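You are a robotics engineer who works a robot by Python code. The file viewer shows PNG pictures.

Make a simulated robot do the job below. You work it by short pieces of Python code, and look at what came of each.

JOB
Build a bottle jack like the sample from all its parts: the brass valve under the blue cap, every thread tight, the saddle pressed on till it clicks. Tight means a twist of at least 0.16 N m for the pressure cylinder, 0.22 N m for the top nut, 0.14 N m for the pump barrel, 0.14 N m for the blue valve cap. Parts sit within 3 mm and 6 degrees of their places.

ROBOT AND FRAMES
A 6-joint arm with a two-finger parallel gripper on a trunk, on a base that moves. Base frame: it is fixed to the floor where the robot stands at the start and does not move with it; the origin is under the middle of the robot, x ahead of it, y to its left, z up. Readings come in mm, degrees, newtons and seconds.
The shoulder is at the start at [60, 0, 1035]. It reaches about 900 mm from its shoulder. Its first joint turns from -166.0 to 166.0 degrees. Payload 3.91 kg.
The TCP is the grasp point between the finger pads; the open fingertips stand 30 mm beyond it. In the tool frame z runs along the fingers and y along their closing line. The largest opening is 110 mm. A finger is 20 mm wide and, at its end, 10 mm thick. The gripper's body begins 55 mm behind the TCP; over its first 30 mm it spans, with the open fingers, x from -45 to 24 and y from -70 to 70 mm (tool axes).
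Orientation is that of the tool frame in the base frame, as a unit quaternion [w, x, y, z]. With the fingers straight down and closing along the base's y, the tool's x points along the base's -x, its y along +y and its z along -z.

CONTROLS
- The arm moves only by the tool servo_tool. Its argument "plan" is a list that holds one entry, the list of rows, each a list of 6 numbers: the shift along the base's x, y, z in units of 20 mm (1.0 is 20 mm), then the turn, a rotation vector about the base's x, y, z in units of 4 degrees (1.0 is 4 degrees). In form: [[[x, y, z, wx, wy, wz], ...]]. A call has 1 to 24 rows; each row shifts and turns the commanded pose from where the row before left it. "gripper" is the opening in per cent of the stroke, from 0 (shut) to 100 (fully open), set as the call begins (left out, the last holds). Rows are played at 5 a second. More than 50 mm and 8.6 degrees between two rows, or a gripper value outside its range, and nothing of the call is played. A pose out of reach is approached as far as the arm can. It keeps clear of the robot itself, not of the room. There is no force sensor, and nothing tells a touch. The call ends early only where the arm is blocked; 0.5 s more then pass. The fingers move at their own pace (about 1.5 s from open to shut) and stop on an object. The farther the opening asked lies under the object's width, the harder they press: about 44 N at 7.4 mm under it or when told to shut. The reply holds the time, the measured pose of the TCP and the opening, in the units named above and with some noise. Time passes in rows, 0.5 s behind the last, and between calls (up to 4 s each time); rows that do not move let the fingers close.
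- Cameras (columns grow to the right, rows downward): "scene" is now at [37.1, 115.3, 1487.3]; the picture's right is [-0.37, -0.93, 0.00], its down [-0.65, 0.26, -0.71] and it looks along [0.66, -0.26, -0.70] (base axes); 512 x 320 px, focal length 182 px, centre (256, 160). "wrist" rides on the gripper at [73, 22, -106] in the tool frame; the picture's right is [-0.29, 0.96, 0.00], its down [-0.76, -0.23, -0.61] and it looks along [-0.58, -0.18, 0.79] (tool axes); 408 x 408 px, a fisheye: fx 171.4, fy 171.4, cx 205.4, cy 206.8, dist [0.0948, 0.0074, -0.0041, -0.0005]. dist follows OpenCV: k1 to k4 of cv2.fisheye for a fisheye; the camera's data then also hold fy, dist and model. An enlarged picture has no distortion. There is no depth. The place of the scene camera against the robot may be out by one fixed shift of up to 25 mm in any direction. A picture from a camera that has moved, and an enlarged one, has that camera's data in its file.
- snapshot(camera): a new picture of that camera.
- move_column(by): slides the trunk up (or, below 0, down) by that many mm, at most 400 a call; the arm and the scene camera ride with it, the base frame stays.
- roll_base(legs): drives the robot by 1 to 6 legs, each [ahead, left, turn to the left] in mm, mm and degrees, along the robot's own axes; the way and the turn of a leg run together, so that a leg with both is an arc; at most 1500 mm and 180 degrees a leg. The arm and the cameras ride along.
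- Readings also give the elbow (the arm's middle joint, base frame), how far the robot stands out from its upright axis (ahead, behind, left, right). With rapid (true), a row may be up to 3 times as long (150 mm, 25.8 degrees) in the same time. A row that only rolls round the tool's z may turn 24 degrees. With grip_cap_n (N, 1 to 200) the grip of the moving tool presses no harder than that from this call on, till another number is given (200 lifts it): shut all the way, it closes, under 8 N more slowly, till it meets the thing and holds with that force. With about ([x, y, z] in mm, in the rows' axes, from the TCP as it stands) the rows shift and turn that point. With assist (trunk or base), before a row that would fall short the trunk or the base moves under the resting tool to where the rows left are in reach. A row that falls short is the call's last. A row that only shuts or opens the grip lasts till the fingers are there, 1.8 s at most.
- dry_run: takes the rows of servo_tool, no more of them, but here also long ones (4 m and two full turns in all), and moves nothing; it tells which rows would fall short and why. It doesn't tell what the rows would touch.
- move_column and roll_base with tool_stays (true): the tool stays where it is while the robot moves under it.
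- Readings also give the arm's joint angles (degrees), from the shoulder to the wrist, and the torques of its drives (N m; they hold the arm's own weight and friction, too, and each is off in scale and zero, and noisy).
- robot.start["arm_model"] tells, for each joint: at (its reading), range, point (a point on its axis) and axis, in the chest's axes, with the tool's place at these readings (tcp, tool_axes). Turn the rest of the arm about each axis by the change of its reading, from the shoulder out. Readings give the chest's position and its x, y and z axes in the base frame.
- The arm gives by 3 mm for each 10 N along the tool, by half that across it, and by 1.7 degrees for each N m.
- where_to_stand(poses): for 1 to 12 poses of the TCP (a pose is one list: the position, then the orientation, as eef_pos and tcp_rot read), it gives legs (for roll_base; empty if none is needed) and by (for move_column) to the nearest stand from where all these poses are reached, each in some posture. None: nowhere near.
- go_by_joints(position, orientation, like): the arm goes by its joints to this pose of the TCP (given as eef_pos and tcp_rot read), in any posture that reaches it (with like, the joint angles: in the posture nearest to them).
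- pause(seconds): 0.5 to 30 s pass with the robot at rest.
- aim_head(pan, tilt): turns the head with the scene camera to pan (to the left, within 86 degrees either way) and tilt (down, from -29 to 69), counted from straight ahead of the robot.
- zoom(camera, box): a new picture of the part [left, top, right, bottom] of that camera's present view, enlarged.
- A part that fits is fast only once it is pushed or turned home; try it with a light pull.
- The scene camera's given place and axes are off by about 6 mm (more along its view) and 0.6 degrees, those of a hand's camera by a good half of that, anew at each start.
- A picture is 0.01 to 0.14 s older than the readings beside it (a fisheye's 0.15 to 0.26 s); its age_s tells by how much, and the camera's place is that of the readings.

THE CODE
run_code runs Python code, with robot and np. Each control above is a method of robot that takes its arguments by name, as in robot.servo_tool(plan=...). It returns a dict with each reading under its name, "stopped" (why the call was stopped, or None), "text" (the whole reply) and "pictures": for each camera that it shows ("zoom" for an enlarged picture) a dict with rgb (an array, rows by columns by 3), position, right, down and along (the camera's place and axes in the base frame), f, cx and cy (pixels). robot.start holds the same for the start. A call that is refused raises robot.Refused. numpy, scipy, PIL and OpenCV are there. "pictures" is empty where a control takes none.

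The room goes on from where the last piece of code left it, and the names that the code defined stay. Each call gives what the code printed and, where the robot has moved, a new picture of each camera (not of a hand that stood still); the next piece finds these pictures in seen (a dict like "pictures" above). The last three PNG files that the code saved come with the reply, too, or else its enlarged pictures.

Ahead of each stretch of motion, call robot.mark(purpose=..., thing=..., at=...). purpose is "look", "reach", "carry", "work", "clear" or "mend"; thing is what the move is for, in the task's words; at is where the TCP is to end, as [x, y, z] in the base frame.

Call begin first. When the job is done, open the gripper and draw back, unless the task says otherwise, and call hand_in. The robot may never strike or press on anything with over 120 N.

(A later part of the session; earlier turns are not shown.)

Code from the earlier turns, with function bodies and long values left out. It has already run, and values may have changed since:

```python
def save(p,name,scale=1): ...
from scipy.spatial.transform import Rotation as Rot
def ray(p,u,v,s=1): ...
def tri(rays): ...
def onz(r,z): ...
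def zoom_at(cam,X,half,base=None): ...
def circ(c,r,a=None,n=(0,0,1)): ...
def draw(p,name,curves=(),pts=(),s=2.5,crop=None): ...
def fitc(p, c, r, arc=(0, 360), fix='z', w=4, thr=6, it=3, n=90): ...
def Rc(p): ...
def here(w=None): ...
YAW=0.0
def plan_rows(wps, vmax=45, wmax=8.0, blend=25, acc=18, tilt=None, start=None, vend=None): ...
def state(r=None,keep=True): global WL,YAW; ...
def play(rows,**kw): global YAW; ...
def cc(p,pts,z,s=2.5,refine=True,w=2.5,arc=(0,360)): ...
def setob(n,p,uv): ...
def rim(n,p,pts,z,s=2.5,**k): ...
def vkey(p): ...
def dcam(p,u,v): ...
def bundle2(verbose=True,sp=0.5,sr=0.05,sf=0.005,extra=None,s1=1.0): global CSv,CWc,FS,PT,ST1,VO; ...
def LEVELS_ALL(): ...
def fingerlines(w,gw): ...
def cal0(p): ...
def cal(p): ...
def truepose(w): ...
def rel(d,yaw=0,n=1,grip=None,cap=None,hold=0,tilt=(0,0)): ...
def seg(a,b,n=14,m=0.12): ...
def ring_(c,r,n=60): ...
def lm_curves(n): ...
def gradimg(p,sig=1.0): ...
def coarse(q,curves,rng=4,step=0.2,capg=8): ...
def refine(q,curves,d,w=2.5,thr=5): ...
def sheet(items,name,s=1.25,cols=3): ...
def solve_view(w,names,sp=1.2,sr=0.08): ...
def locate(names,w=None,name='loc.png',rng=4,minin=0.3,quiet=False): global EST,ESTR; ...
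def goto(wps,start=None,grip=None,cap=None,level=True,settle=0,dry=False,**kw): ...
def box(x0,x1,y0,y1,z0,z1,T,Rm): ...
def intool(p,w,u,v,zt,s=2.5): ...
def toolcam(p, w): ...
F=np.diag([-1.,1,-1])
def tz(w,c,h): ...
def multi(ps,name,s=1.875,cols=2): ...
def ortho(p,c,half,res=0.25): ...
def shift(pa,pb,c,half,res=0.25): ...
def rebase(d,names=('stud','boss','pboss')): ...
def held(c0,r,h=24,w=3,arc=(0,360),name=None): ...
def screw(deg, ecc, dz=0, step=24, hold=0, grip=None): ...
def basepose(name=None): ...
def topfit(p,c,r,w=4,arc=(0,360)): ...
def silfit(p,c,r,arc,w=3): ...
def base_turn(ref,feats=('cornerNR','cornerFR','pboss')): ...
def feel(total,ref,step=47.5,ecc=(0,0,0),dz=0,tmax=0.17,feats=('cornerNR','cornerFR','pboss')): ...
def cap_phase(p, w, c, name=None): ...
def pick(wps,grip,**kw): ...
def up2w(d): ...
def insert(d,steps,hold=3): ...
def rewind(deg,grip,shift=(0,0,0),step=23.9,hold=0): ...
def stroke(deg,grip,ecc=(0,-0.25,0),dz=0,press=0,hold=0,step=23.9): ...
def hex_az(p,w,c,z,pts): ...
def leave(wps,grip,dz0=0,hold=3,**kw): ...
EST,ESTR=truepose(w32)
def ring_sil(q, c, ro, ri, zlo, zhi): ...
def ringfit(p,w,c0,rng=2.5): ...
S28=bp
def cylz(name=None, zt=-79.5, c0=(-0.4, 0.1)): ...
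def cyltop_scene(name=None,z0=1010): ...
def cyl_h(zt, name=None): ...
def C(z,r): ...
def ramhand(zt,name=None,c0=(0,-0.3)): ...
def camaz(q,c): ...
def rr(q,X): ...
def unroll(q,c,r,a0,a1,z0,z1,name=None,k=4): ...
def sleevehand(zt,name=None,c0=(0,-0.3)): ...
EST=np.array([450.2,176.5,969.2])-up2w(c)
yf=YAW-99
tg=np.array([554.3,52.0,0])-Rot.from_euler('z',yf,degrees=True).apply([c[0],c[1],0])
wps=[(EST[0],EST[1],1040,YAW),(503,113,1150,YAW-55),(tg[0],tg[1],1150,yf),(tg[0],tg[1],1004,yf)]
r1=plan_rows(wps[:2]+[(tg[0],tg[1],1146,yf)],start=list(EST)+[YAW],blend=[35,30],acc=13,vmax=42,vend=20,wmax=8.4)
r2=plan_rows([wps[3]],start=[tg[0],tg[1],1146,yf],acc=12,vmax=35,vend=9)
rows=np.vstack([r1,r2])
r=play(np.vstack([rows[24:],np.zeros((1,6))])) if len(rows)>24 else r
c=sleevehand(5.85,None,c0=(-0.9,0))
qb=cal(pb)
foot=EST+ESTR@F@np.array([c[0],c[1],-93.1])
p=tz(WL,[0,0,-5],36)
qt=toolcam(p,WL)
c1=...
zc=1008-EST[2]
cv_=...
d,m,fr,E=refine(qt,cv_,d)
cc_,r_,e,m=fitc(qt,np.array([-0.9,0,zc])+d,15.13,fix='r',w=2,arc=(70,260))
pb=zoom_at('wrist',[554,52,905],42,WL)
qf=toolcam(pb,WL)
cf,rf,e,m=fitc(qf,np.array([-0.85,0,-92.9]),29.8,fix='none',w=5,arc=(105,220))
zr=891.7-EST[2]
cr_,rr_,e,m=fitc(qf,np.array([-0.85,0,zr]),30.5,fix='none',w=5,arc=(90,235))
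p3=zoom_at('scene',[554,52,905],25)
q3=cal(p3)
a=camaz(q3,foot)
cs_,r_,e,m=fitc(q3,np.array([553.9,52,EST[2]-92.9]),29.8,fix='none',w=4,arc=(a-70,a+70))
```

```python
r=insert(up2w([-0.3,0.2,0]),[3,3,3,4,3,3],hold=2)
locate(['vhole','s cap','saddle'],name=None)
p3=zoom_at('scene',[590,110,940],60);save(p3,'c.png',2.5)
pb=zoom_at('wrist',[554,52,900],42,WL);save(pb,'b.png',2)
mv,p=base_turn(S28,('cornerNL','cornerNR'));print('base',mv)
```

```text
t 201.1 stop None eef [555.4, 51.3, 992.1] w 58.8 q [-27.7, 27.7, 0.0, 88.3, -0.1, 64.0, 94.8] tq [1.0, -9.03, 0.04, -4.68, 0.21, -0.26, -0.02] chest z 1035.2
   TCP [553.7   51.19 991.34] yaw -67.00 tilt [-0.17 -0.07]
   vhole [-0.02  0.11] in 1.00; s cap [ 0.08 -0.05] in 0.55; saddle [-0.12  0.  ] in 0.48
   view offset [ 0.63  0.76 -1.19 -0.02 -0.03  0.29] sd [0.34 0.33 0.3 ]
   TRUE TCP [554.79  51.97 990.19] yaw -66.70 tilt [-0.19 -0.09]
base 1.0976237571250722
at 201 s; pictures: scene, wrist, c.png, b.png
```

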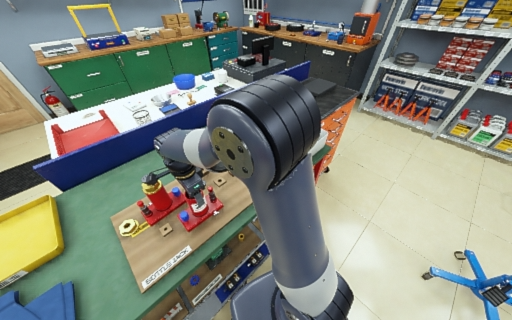

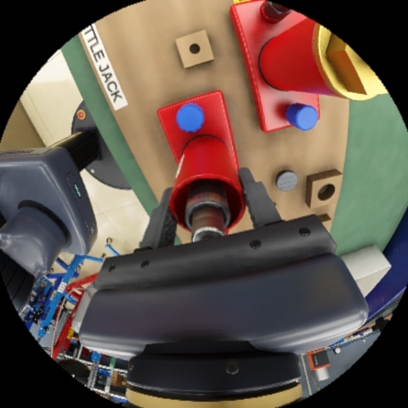

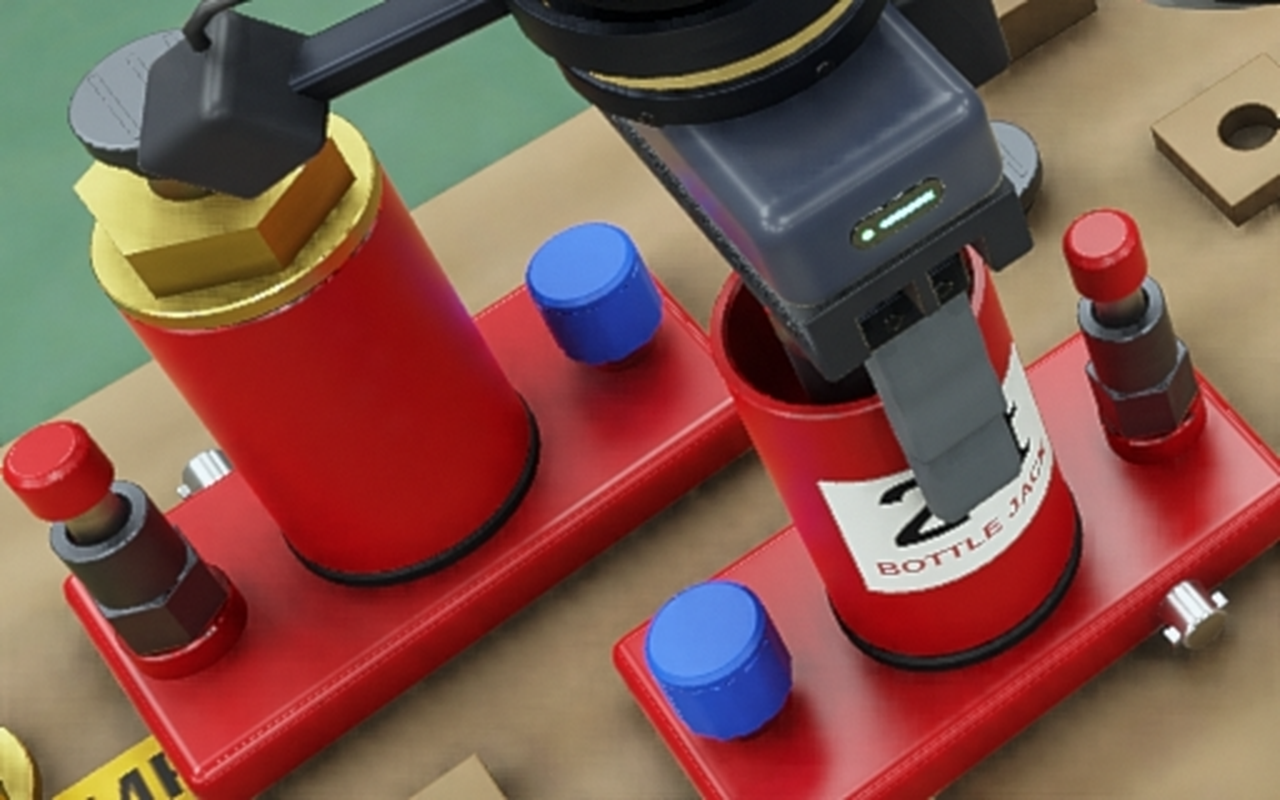

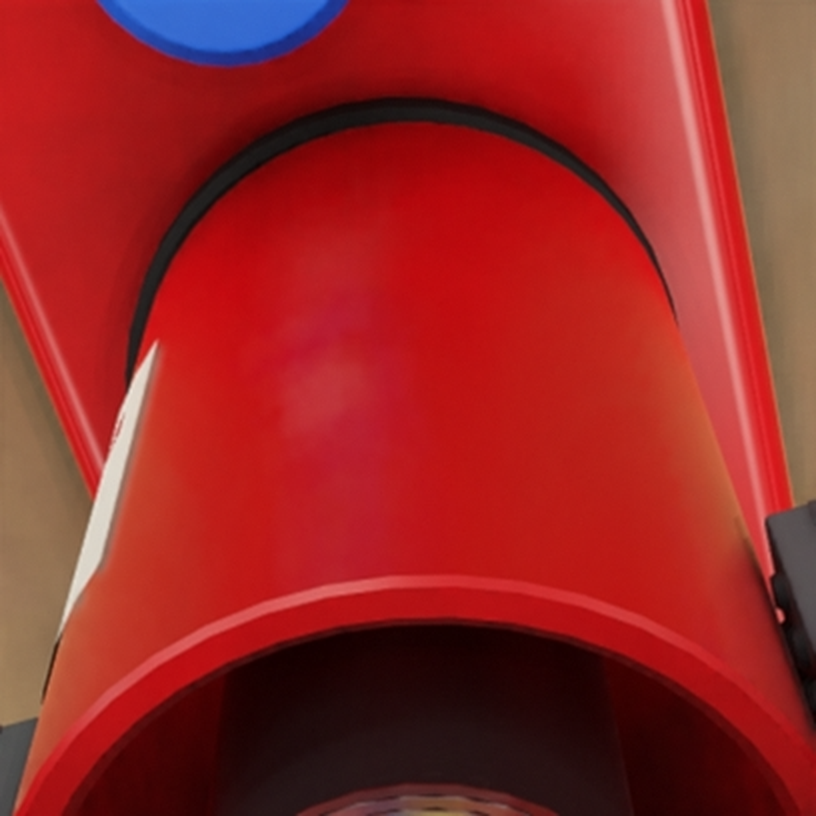

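```python
pa=zoom_at('scene',[554,52,905],22);qa=cal(pa);a=camaz(qa,np.array([554,52,900]))
unroll(qa,(554.2,52.0),29.8,a-80,a+80,880,935,'a.png',k=6)
pb_=zoom_at('scene',[626,177,905],22);qb_=cal(pb_);a2=camaz(qb_,np.array([626,177,900]))
unroll(qb_,(626.0,176.5),29.8,a2-80,a2+80,880,935,'b.png',k=6)
for nm,q,c0,a_ in(('mine',qa,(554.2,52),a),('sample',qb_,(626,176.5),a2)):
    # ring's outer edge on the plate and the sleeve's foot edge, both at fixed radius
    c1,_,e,m=fitc(q,np.array([c0[0],c0[1],891.5]),30.5,fix='none',w=3,arc=(a_-70,a_+70))
    c2,_,e,m2=fitc(q,np.array([c0[0],c0[1],896.5]),29.8,fix='none',w=3,arc=(a_-70,a_+70))
    print(nm,c1,m,c2,m2)
multi([pa,pb_],'c.png',s=1.875,cols=1)
```

```text
mine [553.98  52.39 891.5 ] 0.047870074146766584 [554.96  52.4  896.5 ] 0.06532090558877712
sample [625.79 176.3  891.5 ] 0.06469450838847202 [626.1 176.4 896.5] 0.08090338399705388
at 201 s; pictures: a.png, b.png, c.png
```

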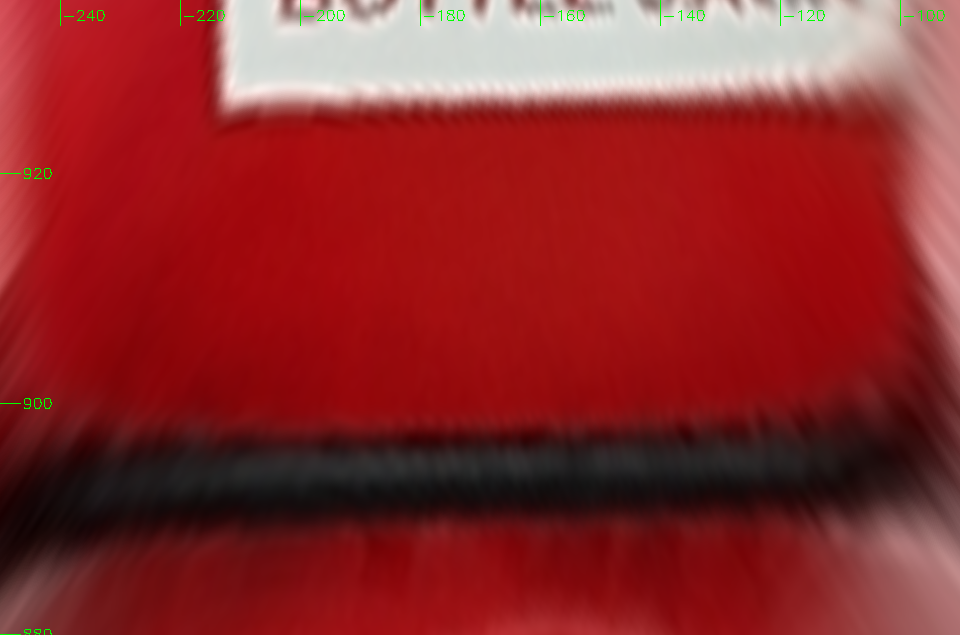

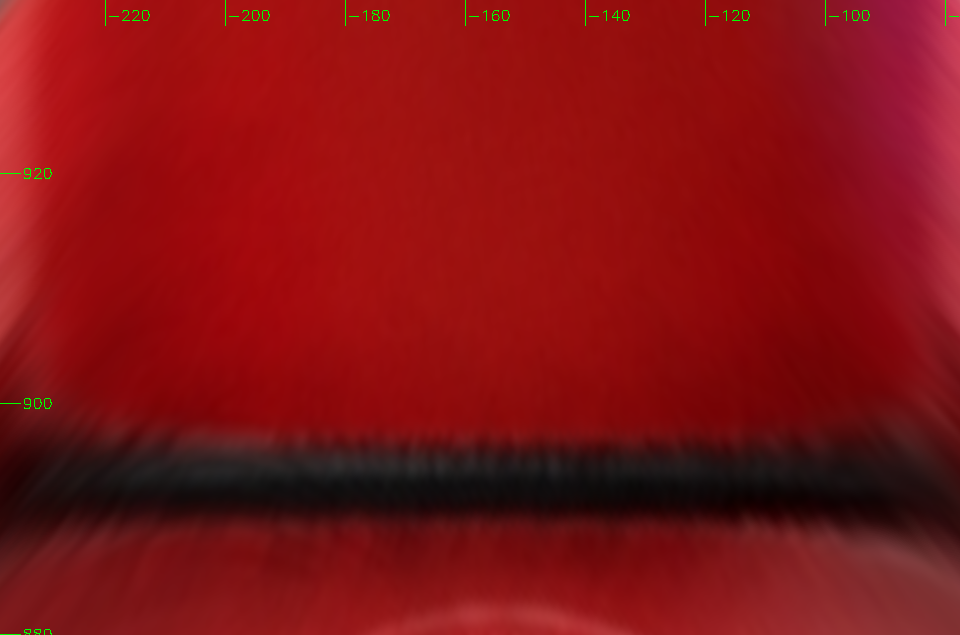

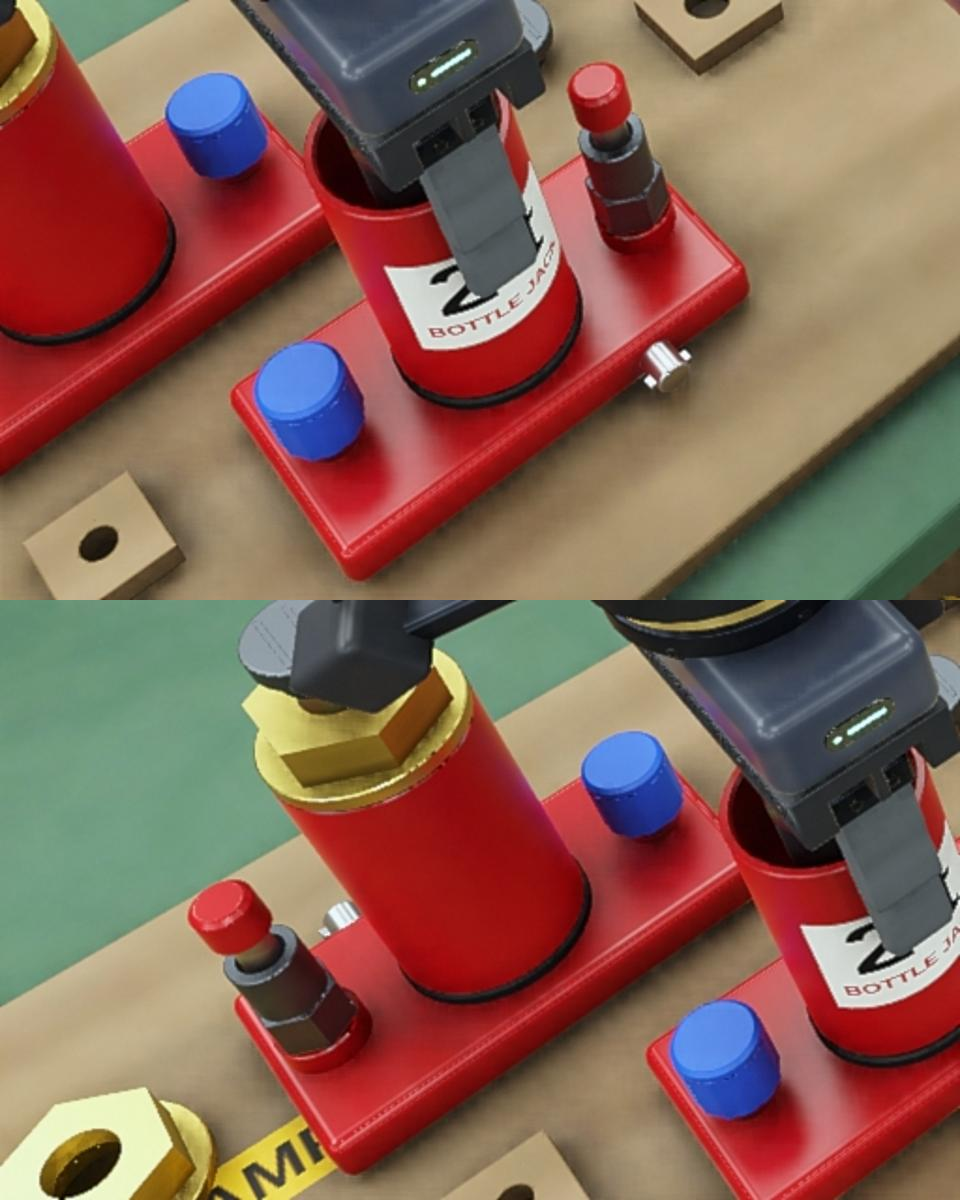

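```python
robot.mark(purpose='reach',thing='top nut',at=[582,296.2,936])
st=[554.7,51.6,990.2-5+4.3]
rows=plan_rows([(554.7,51.6,1092,YAW),(576,288,1092,66),(582,296.2,1010,81.8),(582,296.2,936,81.8)],start=st+[YAW],blend=[18,35,25],vend=12,wmax=8.5)
pre=np.zeros((2,6));pre[0,2]=4.3/20
rows=np.vstack([pre,rows,np.zeros((3,6))])
print(len(rows));print(np.round(np.c_[np.cumsum(rows[2:,:3]*20,0)+st,np.cumsum(rows[2:,5]*4)+YAW],1))
print(robot.dry_run(plan=[rows[:24].round(5).tolist()])['text'])
```

```text
30
[[ 554.7   51.6  999.9  -67. ]
 [ 554.7   51.6 1027.5  -67. ]
 [ 554.7   51.6 1070.7  -67. ]
 [ 555.6   61.9 1092.   -61.2]
 [ 556.9   76.4 1092.   -53. ]
 [ 558.2   90.9 1092.   -44.9]
 [ 559.5  105.4 1092.   -36.7]
 [ 560.9  119.9 1092.   -28.6]
 [ 562.2  134.4 1092.   -20.4]
 [ 563.5  148.9 1092.   -12.3]
 [ 564.8  163.4 1092.    -4.1]
 [ 566.1  177.9 1092.     4. ]
 [ 567.4  192.4 1092.    12.2]
 [ 568.7  206.9 1092.    20.4]
 [ 570.   221.4 1092.    28.5]
 [ 571.3  235.9 1092.    36.7]
 [ 572.6  250.4 1092.    44.8]
 [ 573.9  264.8 1092.    53. ]
 [ 575.2  279.2 1091.4   61.1]
 [ 577.3  289.2 1072.8   69.3]
 [ 580.3  293.9 1032.6   77.4]
 [ 582.   296.2  991.3   81.7]
 [ 582.   296.2  961.3   81.8]
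 [ 582.   296.2  942.9   81.8]
 [ 582.   296.2  936.    81.8]
 [ 582.   296.2  936.    81.8]
 [ 582.   296.2  936.    81.8]
 [ 582.   296.2  936.    81.8]]
every row is in reach
at 201 s; pictures: scene, wrist
```

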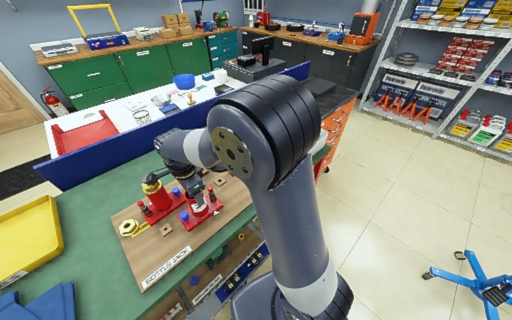

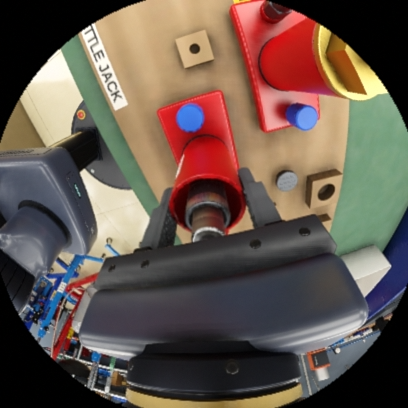

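```python
rows=plan_rows([(554.7,51.6,1025,YAW),(554.7,51.6,1092,YAW+12),(577,290,1092,62),(582,296.2,990,81.8),(582,296.2,936,81.8)],start=st+[YAW],blend=[10,18,35,25],vend=14,wmax=8.55)
print(len(rows),np.abs(rows[:,5]).max()*4)
r=play(pre,gripper=68/1.1)
r=play(rows[:24])
if len(rows)>24: r=play(rows[24:])
r=robot.pause(seconds=0.5);state(r)
PT['s plunger']=np.array([600.5,227.4,967.1])
locate(['nut top','n1','vhole'],name='loc.png')
p=zoom_at('wrist',[582,296,885],40,WL);q=cal(p)
draw(q,'a.png',[circ([581.8,296.3,874.3],31),circ([581.8,296.3,870.3],31),circ([581.8,296.3,891.7],11.23)],s=2.5)
```

```text
23 8.159864897609886
t 207.4 stop None eef [579.5, 297.0, 937.4] w 67.6 q [-47.4, 56.7, 0.0, 48.6, 0.3, 74.9, -34.5] tq [1.46, -20.5, 0.0, -7.44, 0.12, 0.08, 0.01] chest z 1034.1
   TCP [580.49 298.27 934.85] yaw 81.93 tilt [0.12 0.36]
   nut top [-0.14 -0.03] in 1.00; n1 [0.04 0.11] in 0.64; vhole [ 0.14 -0.07] in 1.00
   view offset [-0.57 -2.42 -0.29 -0.01  0.01 -0.06] sd [0.25 0.28 0.27]
   TRUE TCP [579.99 295.81 934.54] yaw 81.87 tilt [0.11 0.36]
at 207 s; pictures: scene, wrist, loc.png, a.png
```

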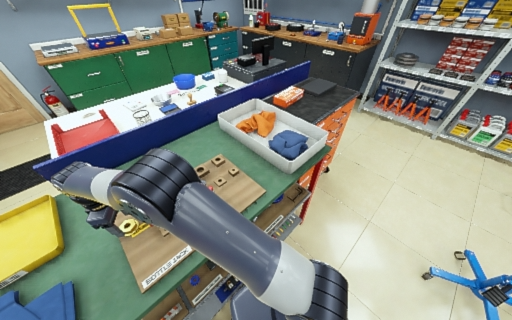

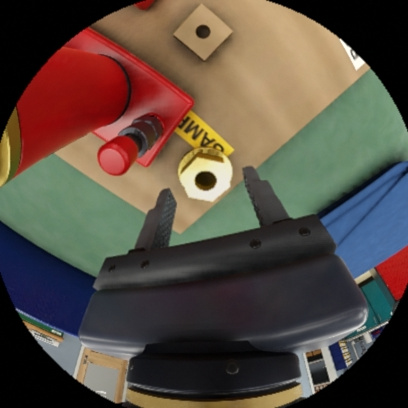

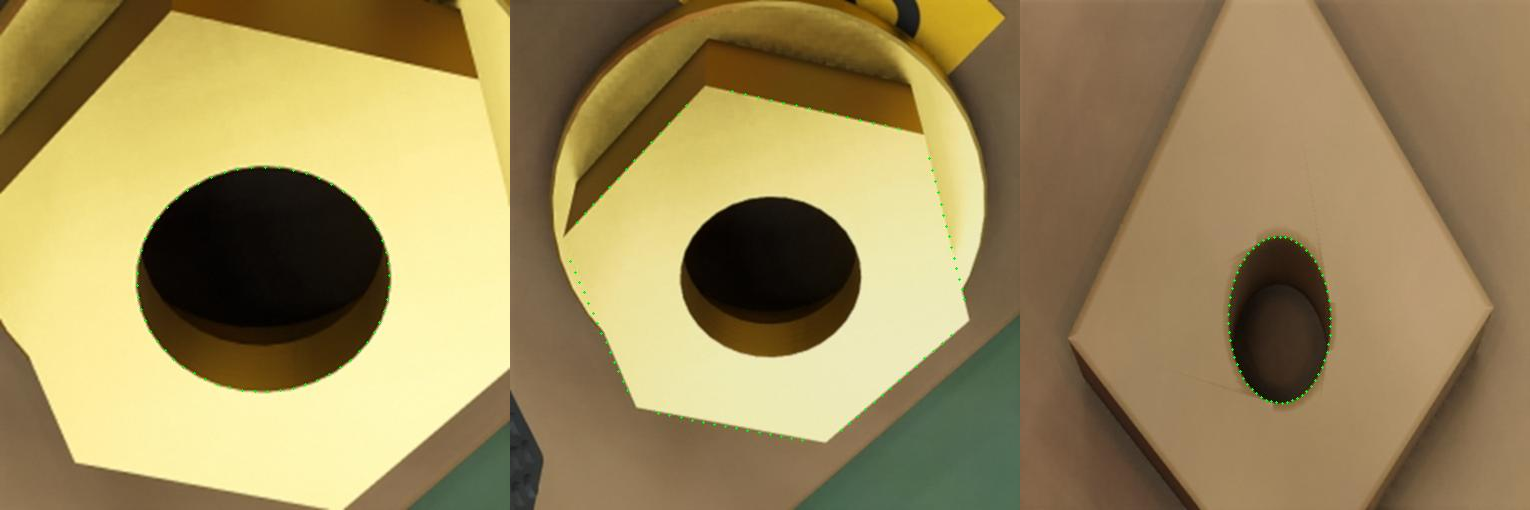

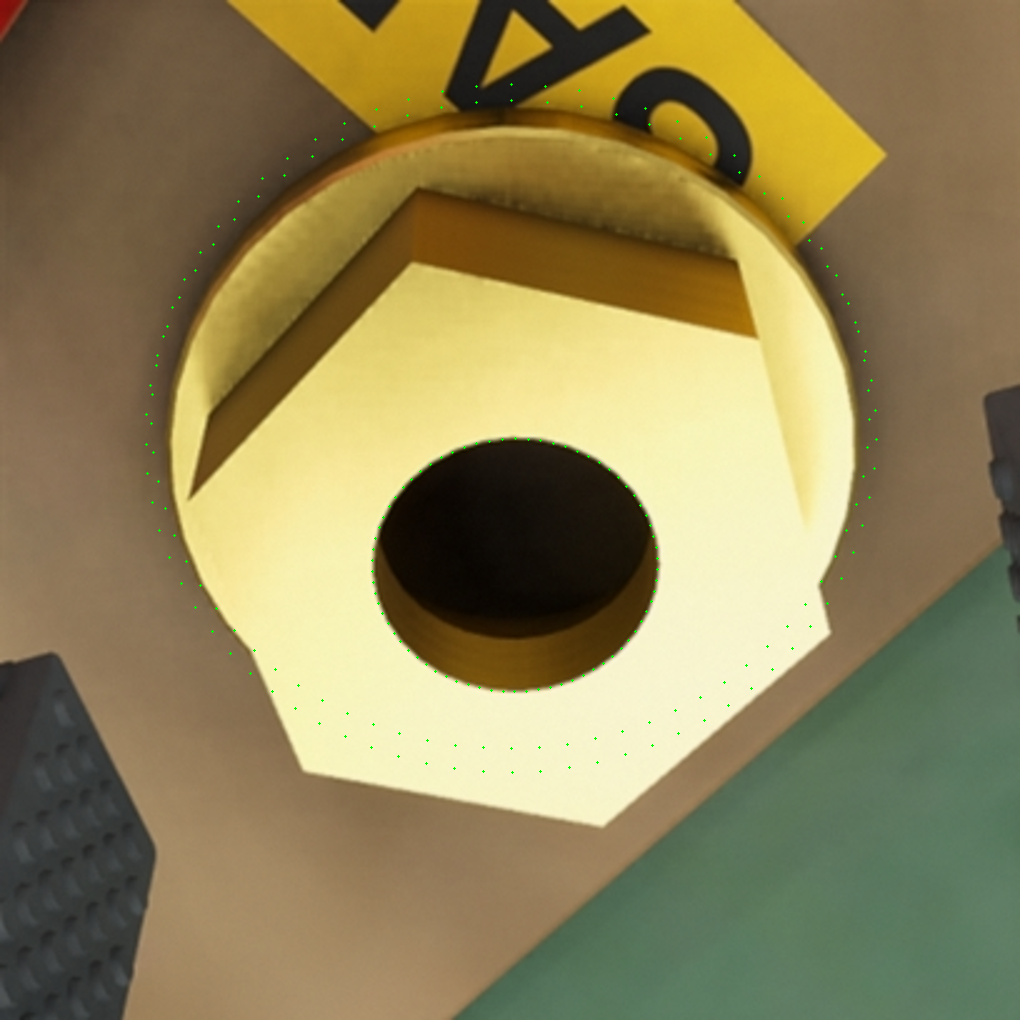

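```python
cs_=[(411,262),(759,339),(830,633),(603,826),(303,771),(188,499)]
top=[onz(ray(q,u,v,2.5),891.7) for u,v in cs_];cen=np.mean(top,0);print(cen)
print([(round(np.degrees(np.arctan2(*(t-cen)[1::-1]))%60,1),round(np.linalg.norm(t-cen),2)) for t in top])
for (u,v),t in(((420,188),top[0]),((738,262),top[1]),((210,414),top[5])):
    o,d=ray(q,u,v,2.5)[:2];s=((t-o)[:2]@d[:2])/(d[:2]@d[:2]);print('flange top z',(o+s*d))
cf,rf,e,m=fitc(q,np.array([581.8,296.3,870.8]),29.3,fix='none',w=5,arc=(200,290));print(cf,rf,m)
cf,rf,e,m=fitc(q,np.array([581.8,296.3,875]),29.3,fix='z',w=5,arc=(130,350));print(cf,rf,m)
# depth of the plain hole through the top
o,d=ray(q,516,638,2.5)[:2]
for z in(884,885,886,887): X=onz((o,d),z);print(z,np.linalg.norm((X-cen)[:2]))
```

```text
[581.69 296.21 891.7 ]
[(np.float64(21.9), np.float64(26.01)), (np.float64(21.6), np.float64(26.03)), (np.float64(21.6), np.float64(26.05)), (np.float64(21.7), np.float64(26.09)), (np.float64(21.8), np.float64(26.14)), (np.float64(21.1), np.float64(26.01))]
flange top z [577.72 270.62 876.23]
flange top z [557.55 286.6  876.45]
flange top z [601.78 279.99 876.34]
[581.72 296.17 870.8 ] 29.3 0.04278402017024163
[581.54 296.12 875.  ] 28.91769829565649 0.11741602326590339
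884 10.841192056276011
885 10.250390811645731
886 9.659598425867523
887 9.068816630284099
at 207 s; pictures: none, as the robot has not moved
```

```python
tgt=np.array([581.7,296.2,908.0])+up2w([0,0.3,0])
robot.mark(purpose='reach',thing='top nut',at=tgt.round(1).tolist())
r=goto([(tgt[0],tgt[1],tgt[2],YAW)],grip=56,level=False,settle=3,vmax=20,vend=7)
locate(['nut top','n1','vhole'],name=None)
def nuthand(zt,name=None,c0=(0,-0.3)):
    p=tz(WL,[0,0,-zt+3],32);qt=toolcam(p,WL);c=np.array([c0[0],c0[1],zt])
    cv_=[circ(c,11.2)]
    d,sc=coarse(qt,cv_,2.5,0.1);d,m,fr,E=refine(qt,cv_,d)
    c2,r2,e,m2=fitc(qt,c+d,11.2,fix='r',w=2)
    if name: draw(qt,name,[C+d for C in cv_],s=2.5)
    print('   nut top in hand',c+d,'in %.2f'%fr,'free z',c2);return c+d
c=nuthand(891.7-EST[2],'a.png')
```

```text
rows 7 aim [581.4  296.24 908.    81.93]
t 208.8 stop None eef [583.8, 296.6, 910.4] w 55.6 q [-47.2, 58.6, 0.0, 49.8, 0.4, 71.6, -34.8] tq [1.49, -21.01, 0.1, -7.42, 0.11, 0.08, 0.01] chest z 1034.1
   TCP [583.68 296.74 908.26] yaw 81.96 tilt [0.21 0.35]
   nut top [-0.11 -0.06] in 1.00; n1 [0.03 0.2 ] in 0.62; vhole [ 0.13 -0.09] in 0.85
   view offset [-1.25 -1.38 -0.76 -0.01  0.01 -0.07] sd [0.22 0.25 0.24]
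   TRUE TCP [582.5  295.31 907.48] yaw 81.89 tilt [0.2  0.36]
   nut top in hand [  0.73   0.78 -15.78] in 1.00 free z [  0.77   0.76 -15.84]
at 209 s; pictures: scene, wrist, a.png
```

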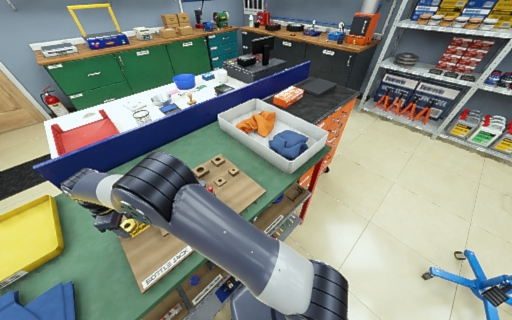

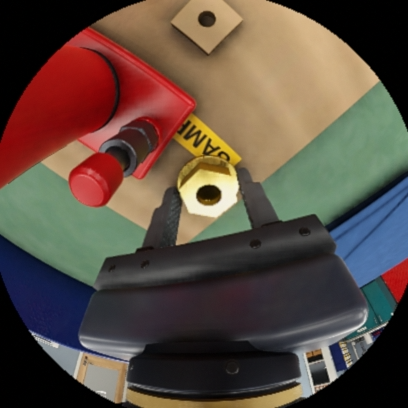

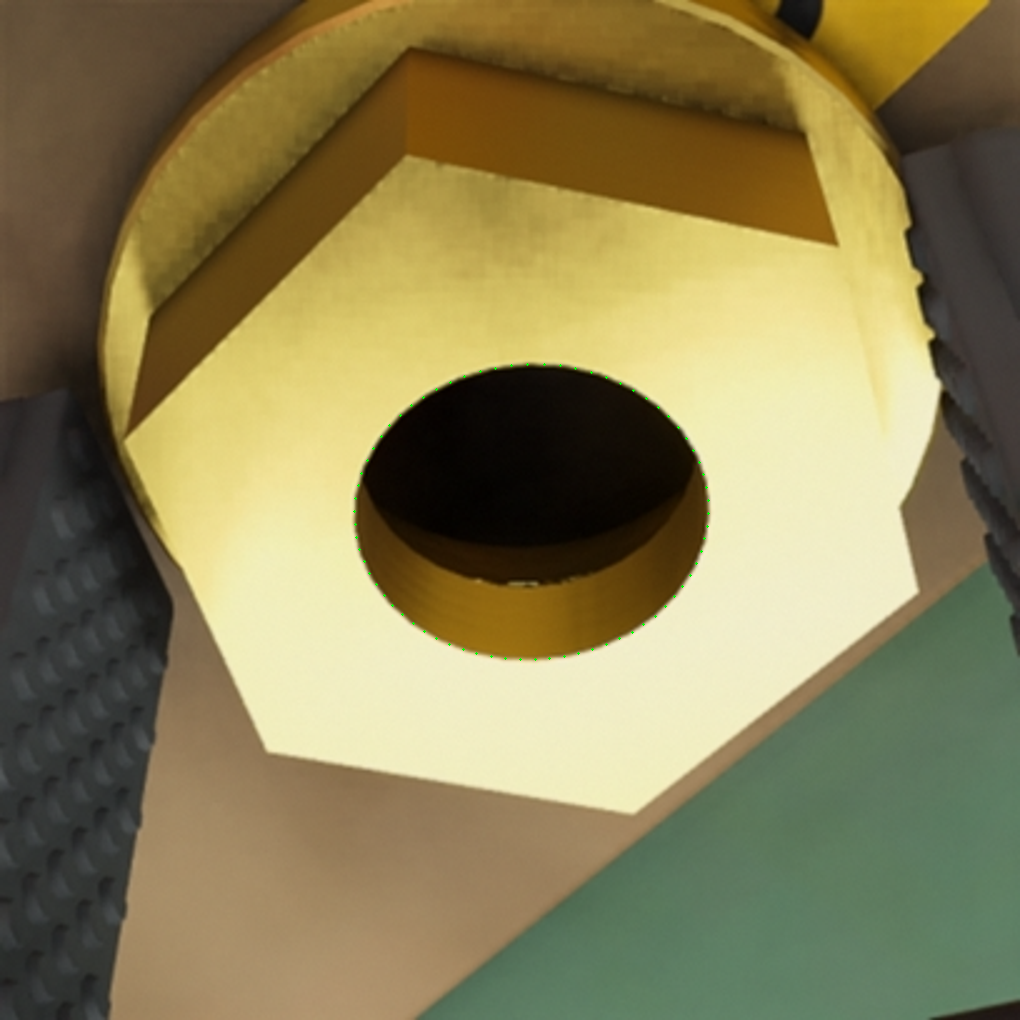

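```python
rows=np.zeros((4,6));rows[0,:3]=up2w([0.7,0.8,0])/20
r=play(rows,gripper=39/1.1);state(r)
locate(['nut top','n1','vhole'],name=None)
c=nuthand(-15.8,None,c0=(0.2,-0.1));NUT=c.copy()
EST=np.array([581.7,296.2,891.7])-up2w(c);print(EST)
yf=182
tg=np.array([554.4,52.0,0])-Rot.from_euler('z',yf,degrees=True).apply([c[0],c[1],0]);print(tg)
wps=[(EST[0],EST[1],1000,YAW),(EST[0]-3,EST[1],1098,YAW+14),(tg[0],tg[1],1096,yf)]
r1=plan_rows(wps,start=list(EST)+[YAW],blend=[10,30],acc=13,vmax=42,vend=18,wmax=8.4)
r2=plan_rows([(tg[0],tg[1],1056,yf)],start=[tg[0],tg[1],1096,yf],acc=10,vmax=18,vend=7)
rows=np.vstack([r1,r2]);print(len(r1),len(r2));print(np.round(np.c_[np.cumsum(rows[:,:3]*20,0)+EST,np.cumsum(rows[:,5]*4)+YAW],1))
```

```text
t 209.9 stop None eef [581.4, 297.0, 909.4] w 45.1 q [-47.3, 58.6, 0.0, 49.7, 0.4, 71.7, -34.6] tq [0.92, -21.05, -0.04, -7.03, 0.2, -0.02, 0.02] chest z 1034.1
   TCP [582.29 298.35 908.69] yaw 81.88 tilt [0.13 0.29]
   nut top [-0.13 -0.03] in 1.00; n1 [-0.26  0.05] in 0.62; vhole [ 0.15 -0.02] in 0.80
   view offset [-0.48 -2.46 -0.81 -0.02  0.01 -0.1 ] sd [0.24 0.25 0.21]
   TRUE TCP [581.92 295.8  907.85] yaw 81.78 tilt [0.11 0.3 ]
   nut top in hand [  0.3    0.14 -15.8 ] in 1.00 free z [  0.24   0.15 -15.72]
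[581.79 295.89 907.5 ]
[554.69  52.15   0.  ]
18 5
[[ 581.8  295.9  914.9   81.9]
 [ 581.8  295.9  934.6   81.9]
 [ 581.8  295.9  966.7   81.9]
 [ 581.6  295.9 1006.5   82.9]
 [ 580.4  295.9 1046.3   88.5]
 [ 579.   293.7 1085.3   94.8]
 [ 576.9  276.3 1097.8  102.8]
 [ 574.6  253.8 1097.7  110.8]
 [ 572.4  231.2 1097.5  118.7]
 [ 570.2  208.7 1097.3  126.7]
 [ 567.9  186.1 1097.1  134.7]
 [ 565.7  163.6 1096.9  142.6]
 [ 563.5  141.  1096.7  150.6]
 [ 561.3  118.5 1096.5  158.6]
 [ 559.    95.9 1096.4  166.5]
 [ 556.8   73.4 1096.2  174.5]
 [ 555.3   57.9 1096.   180. ]
 [ 554.7   52.1 1096.   182. ]
 [ 554.7   52.1 1091.7  182. ]
 [ 554.7   52.1 1080.1  182. ]
 [ 554.7   52.1 1067.1  182. ]
 [ 554.7   52.1 1059.   182. ]
 [ 554.7   52.1 1056.   182. ]]
at 210 s; pictures: scene, wrist, 836_zoom.png, 837_zoom.png, 838_zoom.png
```

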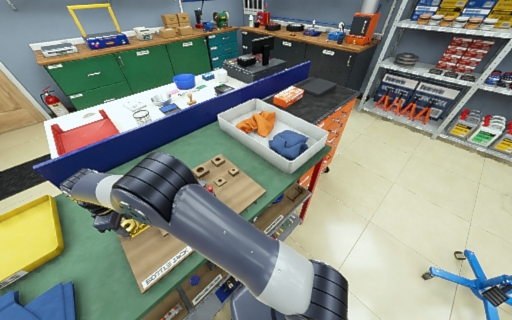

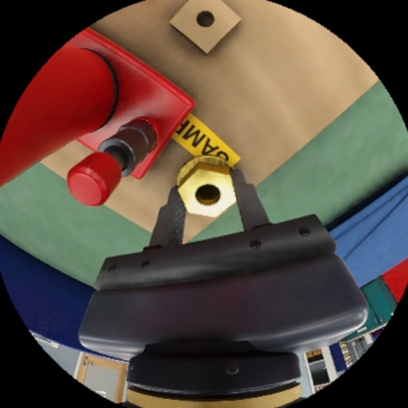

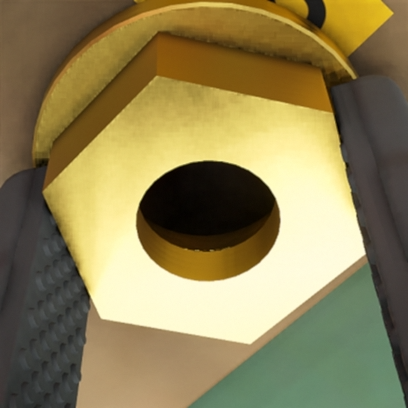

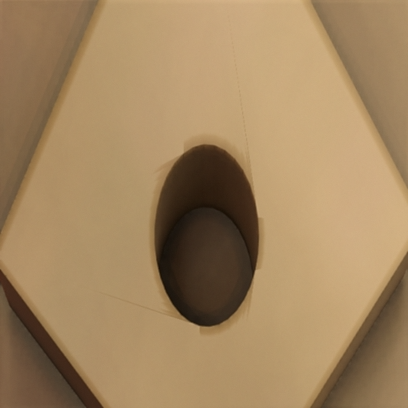

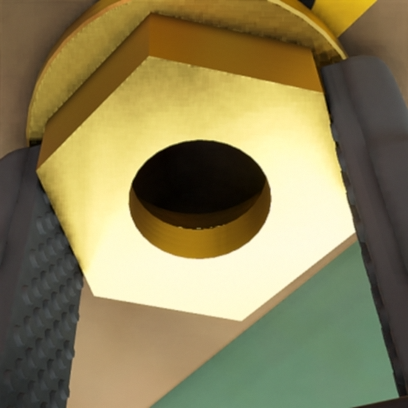

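```python
robot.mark(purpose='carry',thing='top nut',at=[554.7,52.1,1038])
wps=[(EST[0],EST[1],1000,YAW),(EST[0]-3,EST[1],1098,YAW+14),(tg[0],tg[1]+25,1096,yf-8),(tg[0],tg[1],1084,yf)]
r1=plan_rows(wps,start=list(EST)+[YAW],blend=[10,30,15],acc=13,vmax=42,vend=12,wmax=8.4);print(len(r1))
r=play(np.vstack([r1,np.zeros((3,6))]));state(r)
locate(['saddle','s cap','bhole','vhole'],name=None)
c=nuthand(-15.8,None,c0=(0.3,0.1));NUT=c.copy()
pb=zoom_at('wrist',[554,52,1000],40,WL);qb=cal(pb)
draw(qb,'b.png',[circ([554.3,52,995.4],29.25),circ([554.3,52,1007.5],15.13)],s=2.5)
p3=zoom_at('scene',[554,52,1020],20);q3=cal(p3);nb=EST+ESTR@F@(c-[0,0,21.4]);print('nut bottom',nb)
draw(q3,'c.png',[circ([554.3,52,995.4],29.25),circ([554.3,52,1007.5],15.13),circ([554.3,52,1033.7],4.5),circ(nb,29.3)],s=2.5)
```

```text
18
t 214.1 stop None eef [555.4, 51.8, 1087.5] w 45.1 q [-27.9, 21.9, 0.0, 78.6, 0.0, 79.7, -154.2] tq [1.45, -12.47, 0.04, -8.72, 0.12, 0.06, 0.05] chest z 1034.2
   TCP [ 554.24   53.77 1086.56] yaw 182.10 tilt [-0.13  0.16]
   saddle [-0.25 -0.22] in 0.87; s cap [-0.06 -0.02] in 0.60; bhole [ 0.16 -0.03] in 1.00; vhole [0.13 0.2 ] in 1.00
   view offset [ 0.86 -0.49 -0.95 -0.03 -0.02  0.22] sd [0.43 0.44 0.36]
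   TRUE TCP [ 555.06   52.92 1085.58] yaw -177.68 tilt [-0.15  0.14]
   nut top in hand [  0.24   0.14 -15.8 ] in 1.00 free z [ -0.01   0.19 -15.44]
nut bottom [ 554.74   52.66 1048.38]
at 214 s; pictures: scene, wrist, b.png, c.png
```

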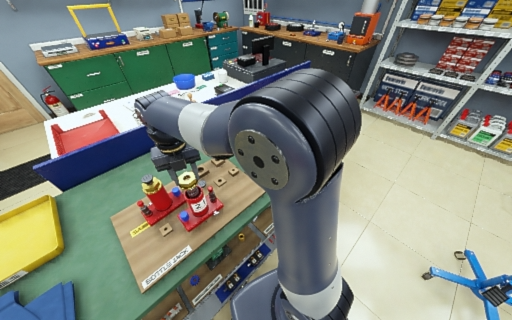

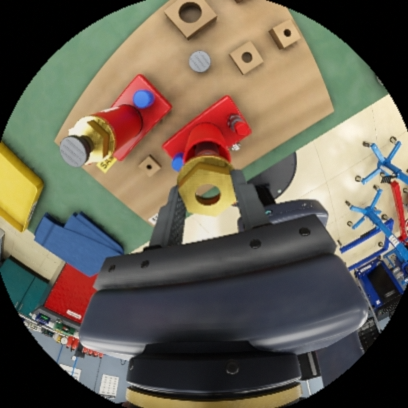

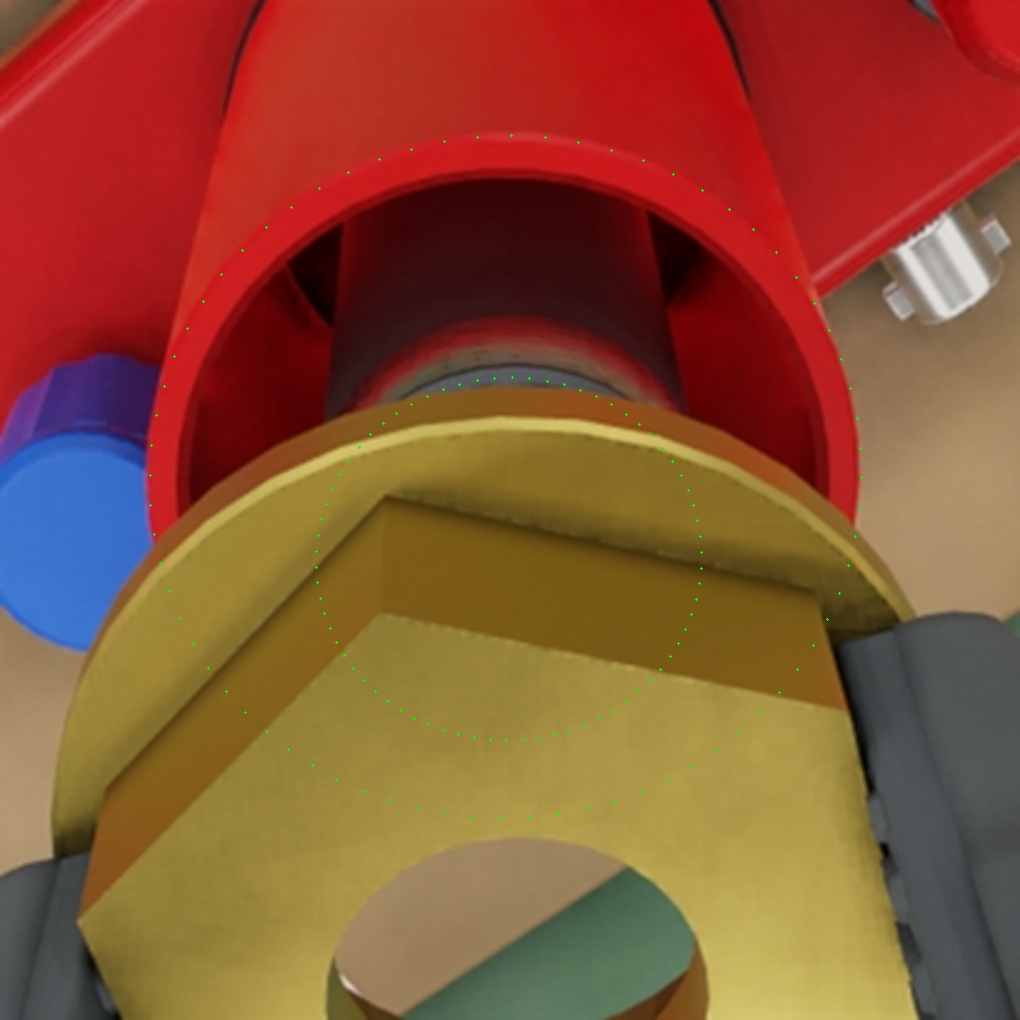

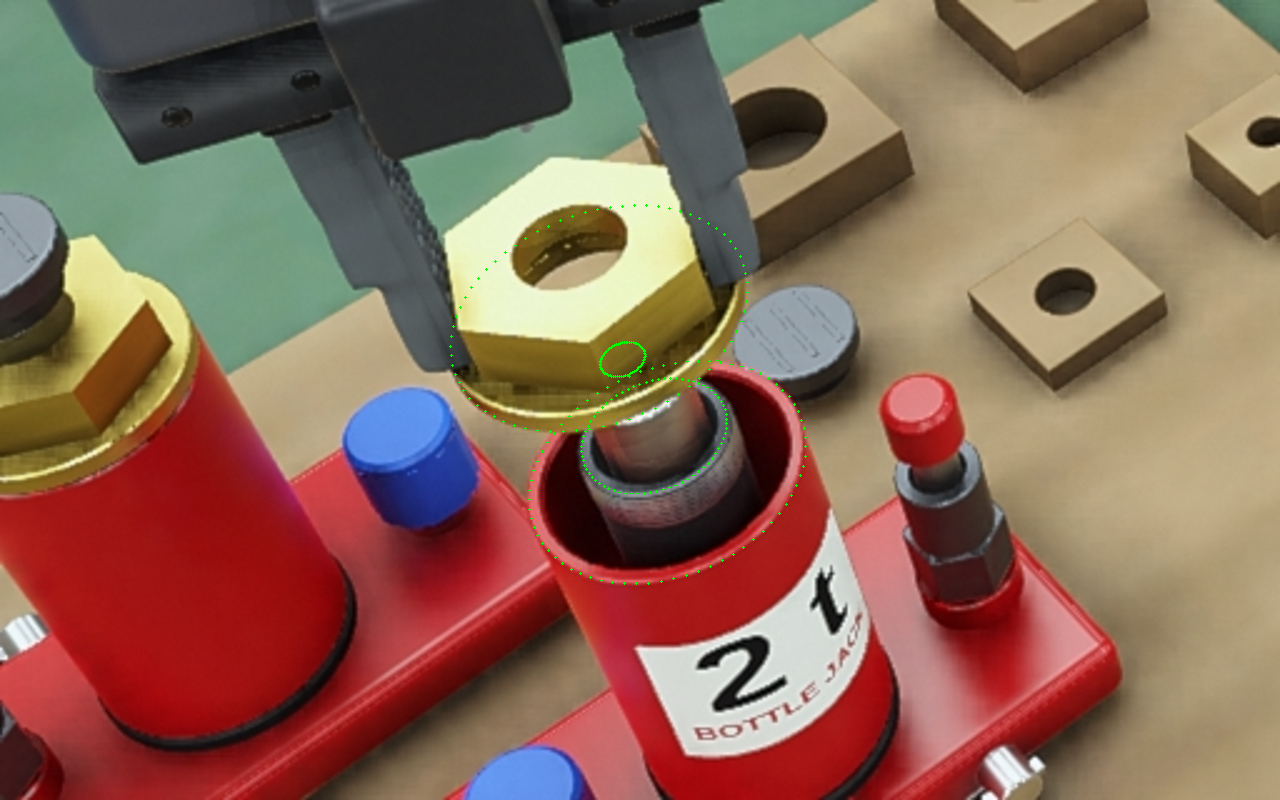

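```python
res={}
for nm,q in(('wrist',qb),('scene',q3)):
    a=camaz(q,nb)
    X=np.array([554.3,52,995.4]);cv_=[circ(X,29.25,np.radians(np.linspace(a-90,a+90,80))),circ(X-[0,0,1],25.9,np.radians(np.linspace(a-90,a+90,80)))]
    d,sc=coarse(q,cv_,2,0.1);d,m2,fr,E=refine(q,cv_,d);res[nm]=(q,X+d);print(nm,'sleeve',X+d,fr)
print('sleeve tri',tri([rr(*res[n]) for n in res]))
X=np.array([554.3,52,1007.5]);a=camaz(q3,X);cv_=[circ(X,15.13,np.radians(np.linspace(a-100,a+100,80))),circ(X,13.42,np.radians(np.linspace(a-100,a+100,80)))]
d,sc=coarse(q3,cv_,2,0.1);d,m2,fr,E=refine(q3,cv_,d);print('scene cyl',X+d,fr)
r=insert(np.array([-0.3,-0.6,0]),[5,9,9,6,3],hold=3)
locate(['saddle','s cap','bhole','vhole'],name=None)
c=nuthand(-15.8,'a.png',c0=(0.3,0.1))
p3=zoom_at('scene',[554,52,1020],15);q3=cal(p3);nb=EST+ESTR@F@(NUT-[0,0,21.4]);print('nut bottom',nb)
draw(q3,'c.png',[circ([554.3,52,1033.7],4.5)],s=2.5)
```

```text
wrist sleeve [554.65  52.2  995.4 ] 0.51875
scene sleeve [554.73  52.5  995.4 ] 0.65
sleeve tri (array([554.66,  52.34, 995.47]), [0.1, 0.1])
scene cyl [ 554.93   52.04 1007.5 ] 0.5125
t 215.8 stop None eef [554.7, 52.0, 1055.6] w 45.1 q [-27.8, 23.4, 0.0, 82.4, 0.0, 74.5, -154.3] tq [1.53, -13.03, 0.14, -8.44, 0.11, 0.02, 0.0] chest z 1034.2
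   TCP [ 554.39   52.83 1055.03] yaw 182.10 tilt [-0.14  0.29]
   saddle [-0.25 -0.2 ] in 0.77; s cap [-0.04 -0.04] in 0.57; bhole [0.19 0.04] in 1.00; vhole [0.09 0.21] in 1.00
   view offset [ 1.01 -0.22 -1.74 -0.03 -0.03  0.2 ] sd [0.41 0.42 0.33]
   TRUE TCP [ 555.4    52.28 1053.23] yaw -177.70 tilt [-0.18  0.26]
   nut top in hand [  0.15   0.1  -15.8 ] in 1.00 free z [  0.16   0.09 -15.83]
nut bottom [ 555.     52.01 1016.04]
at 216 s; pictures: scene, wrist, a.png, c.png
```

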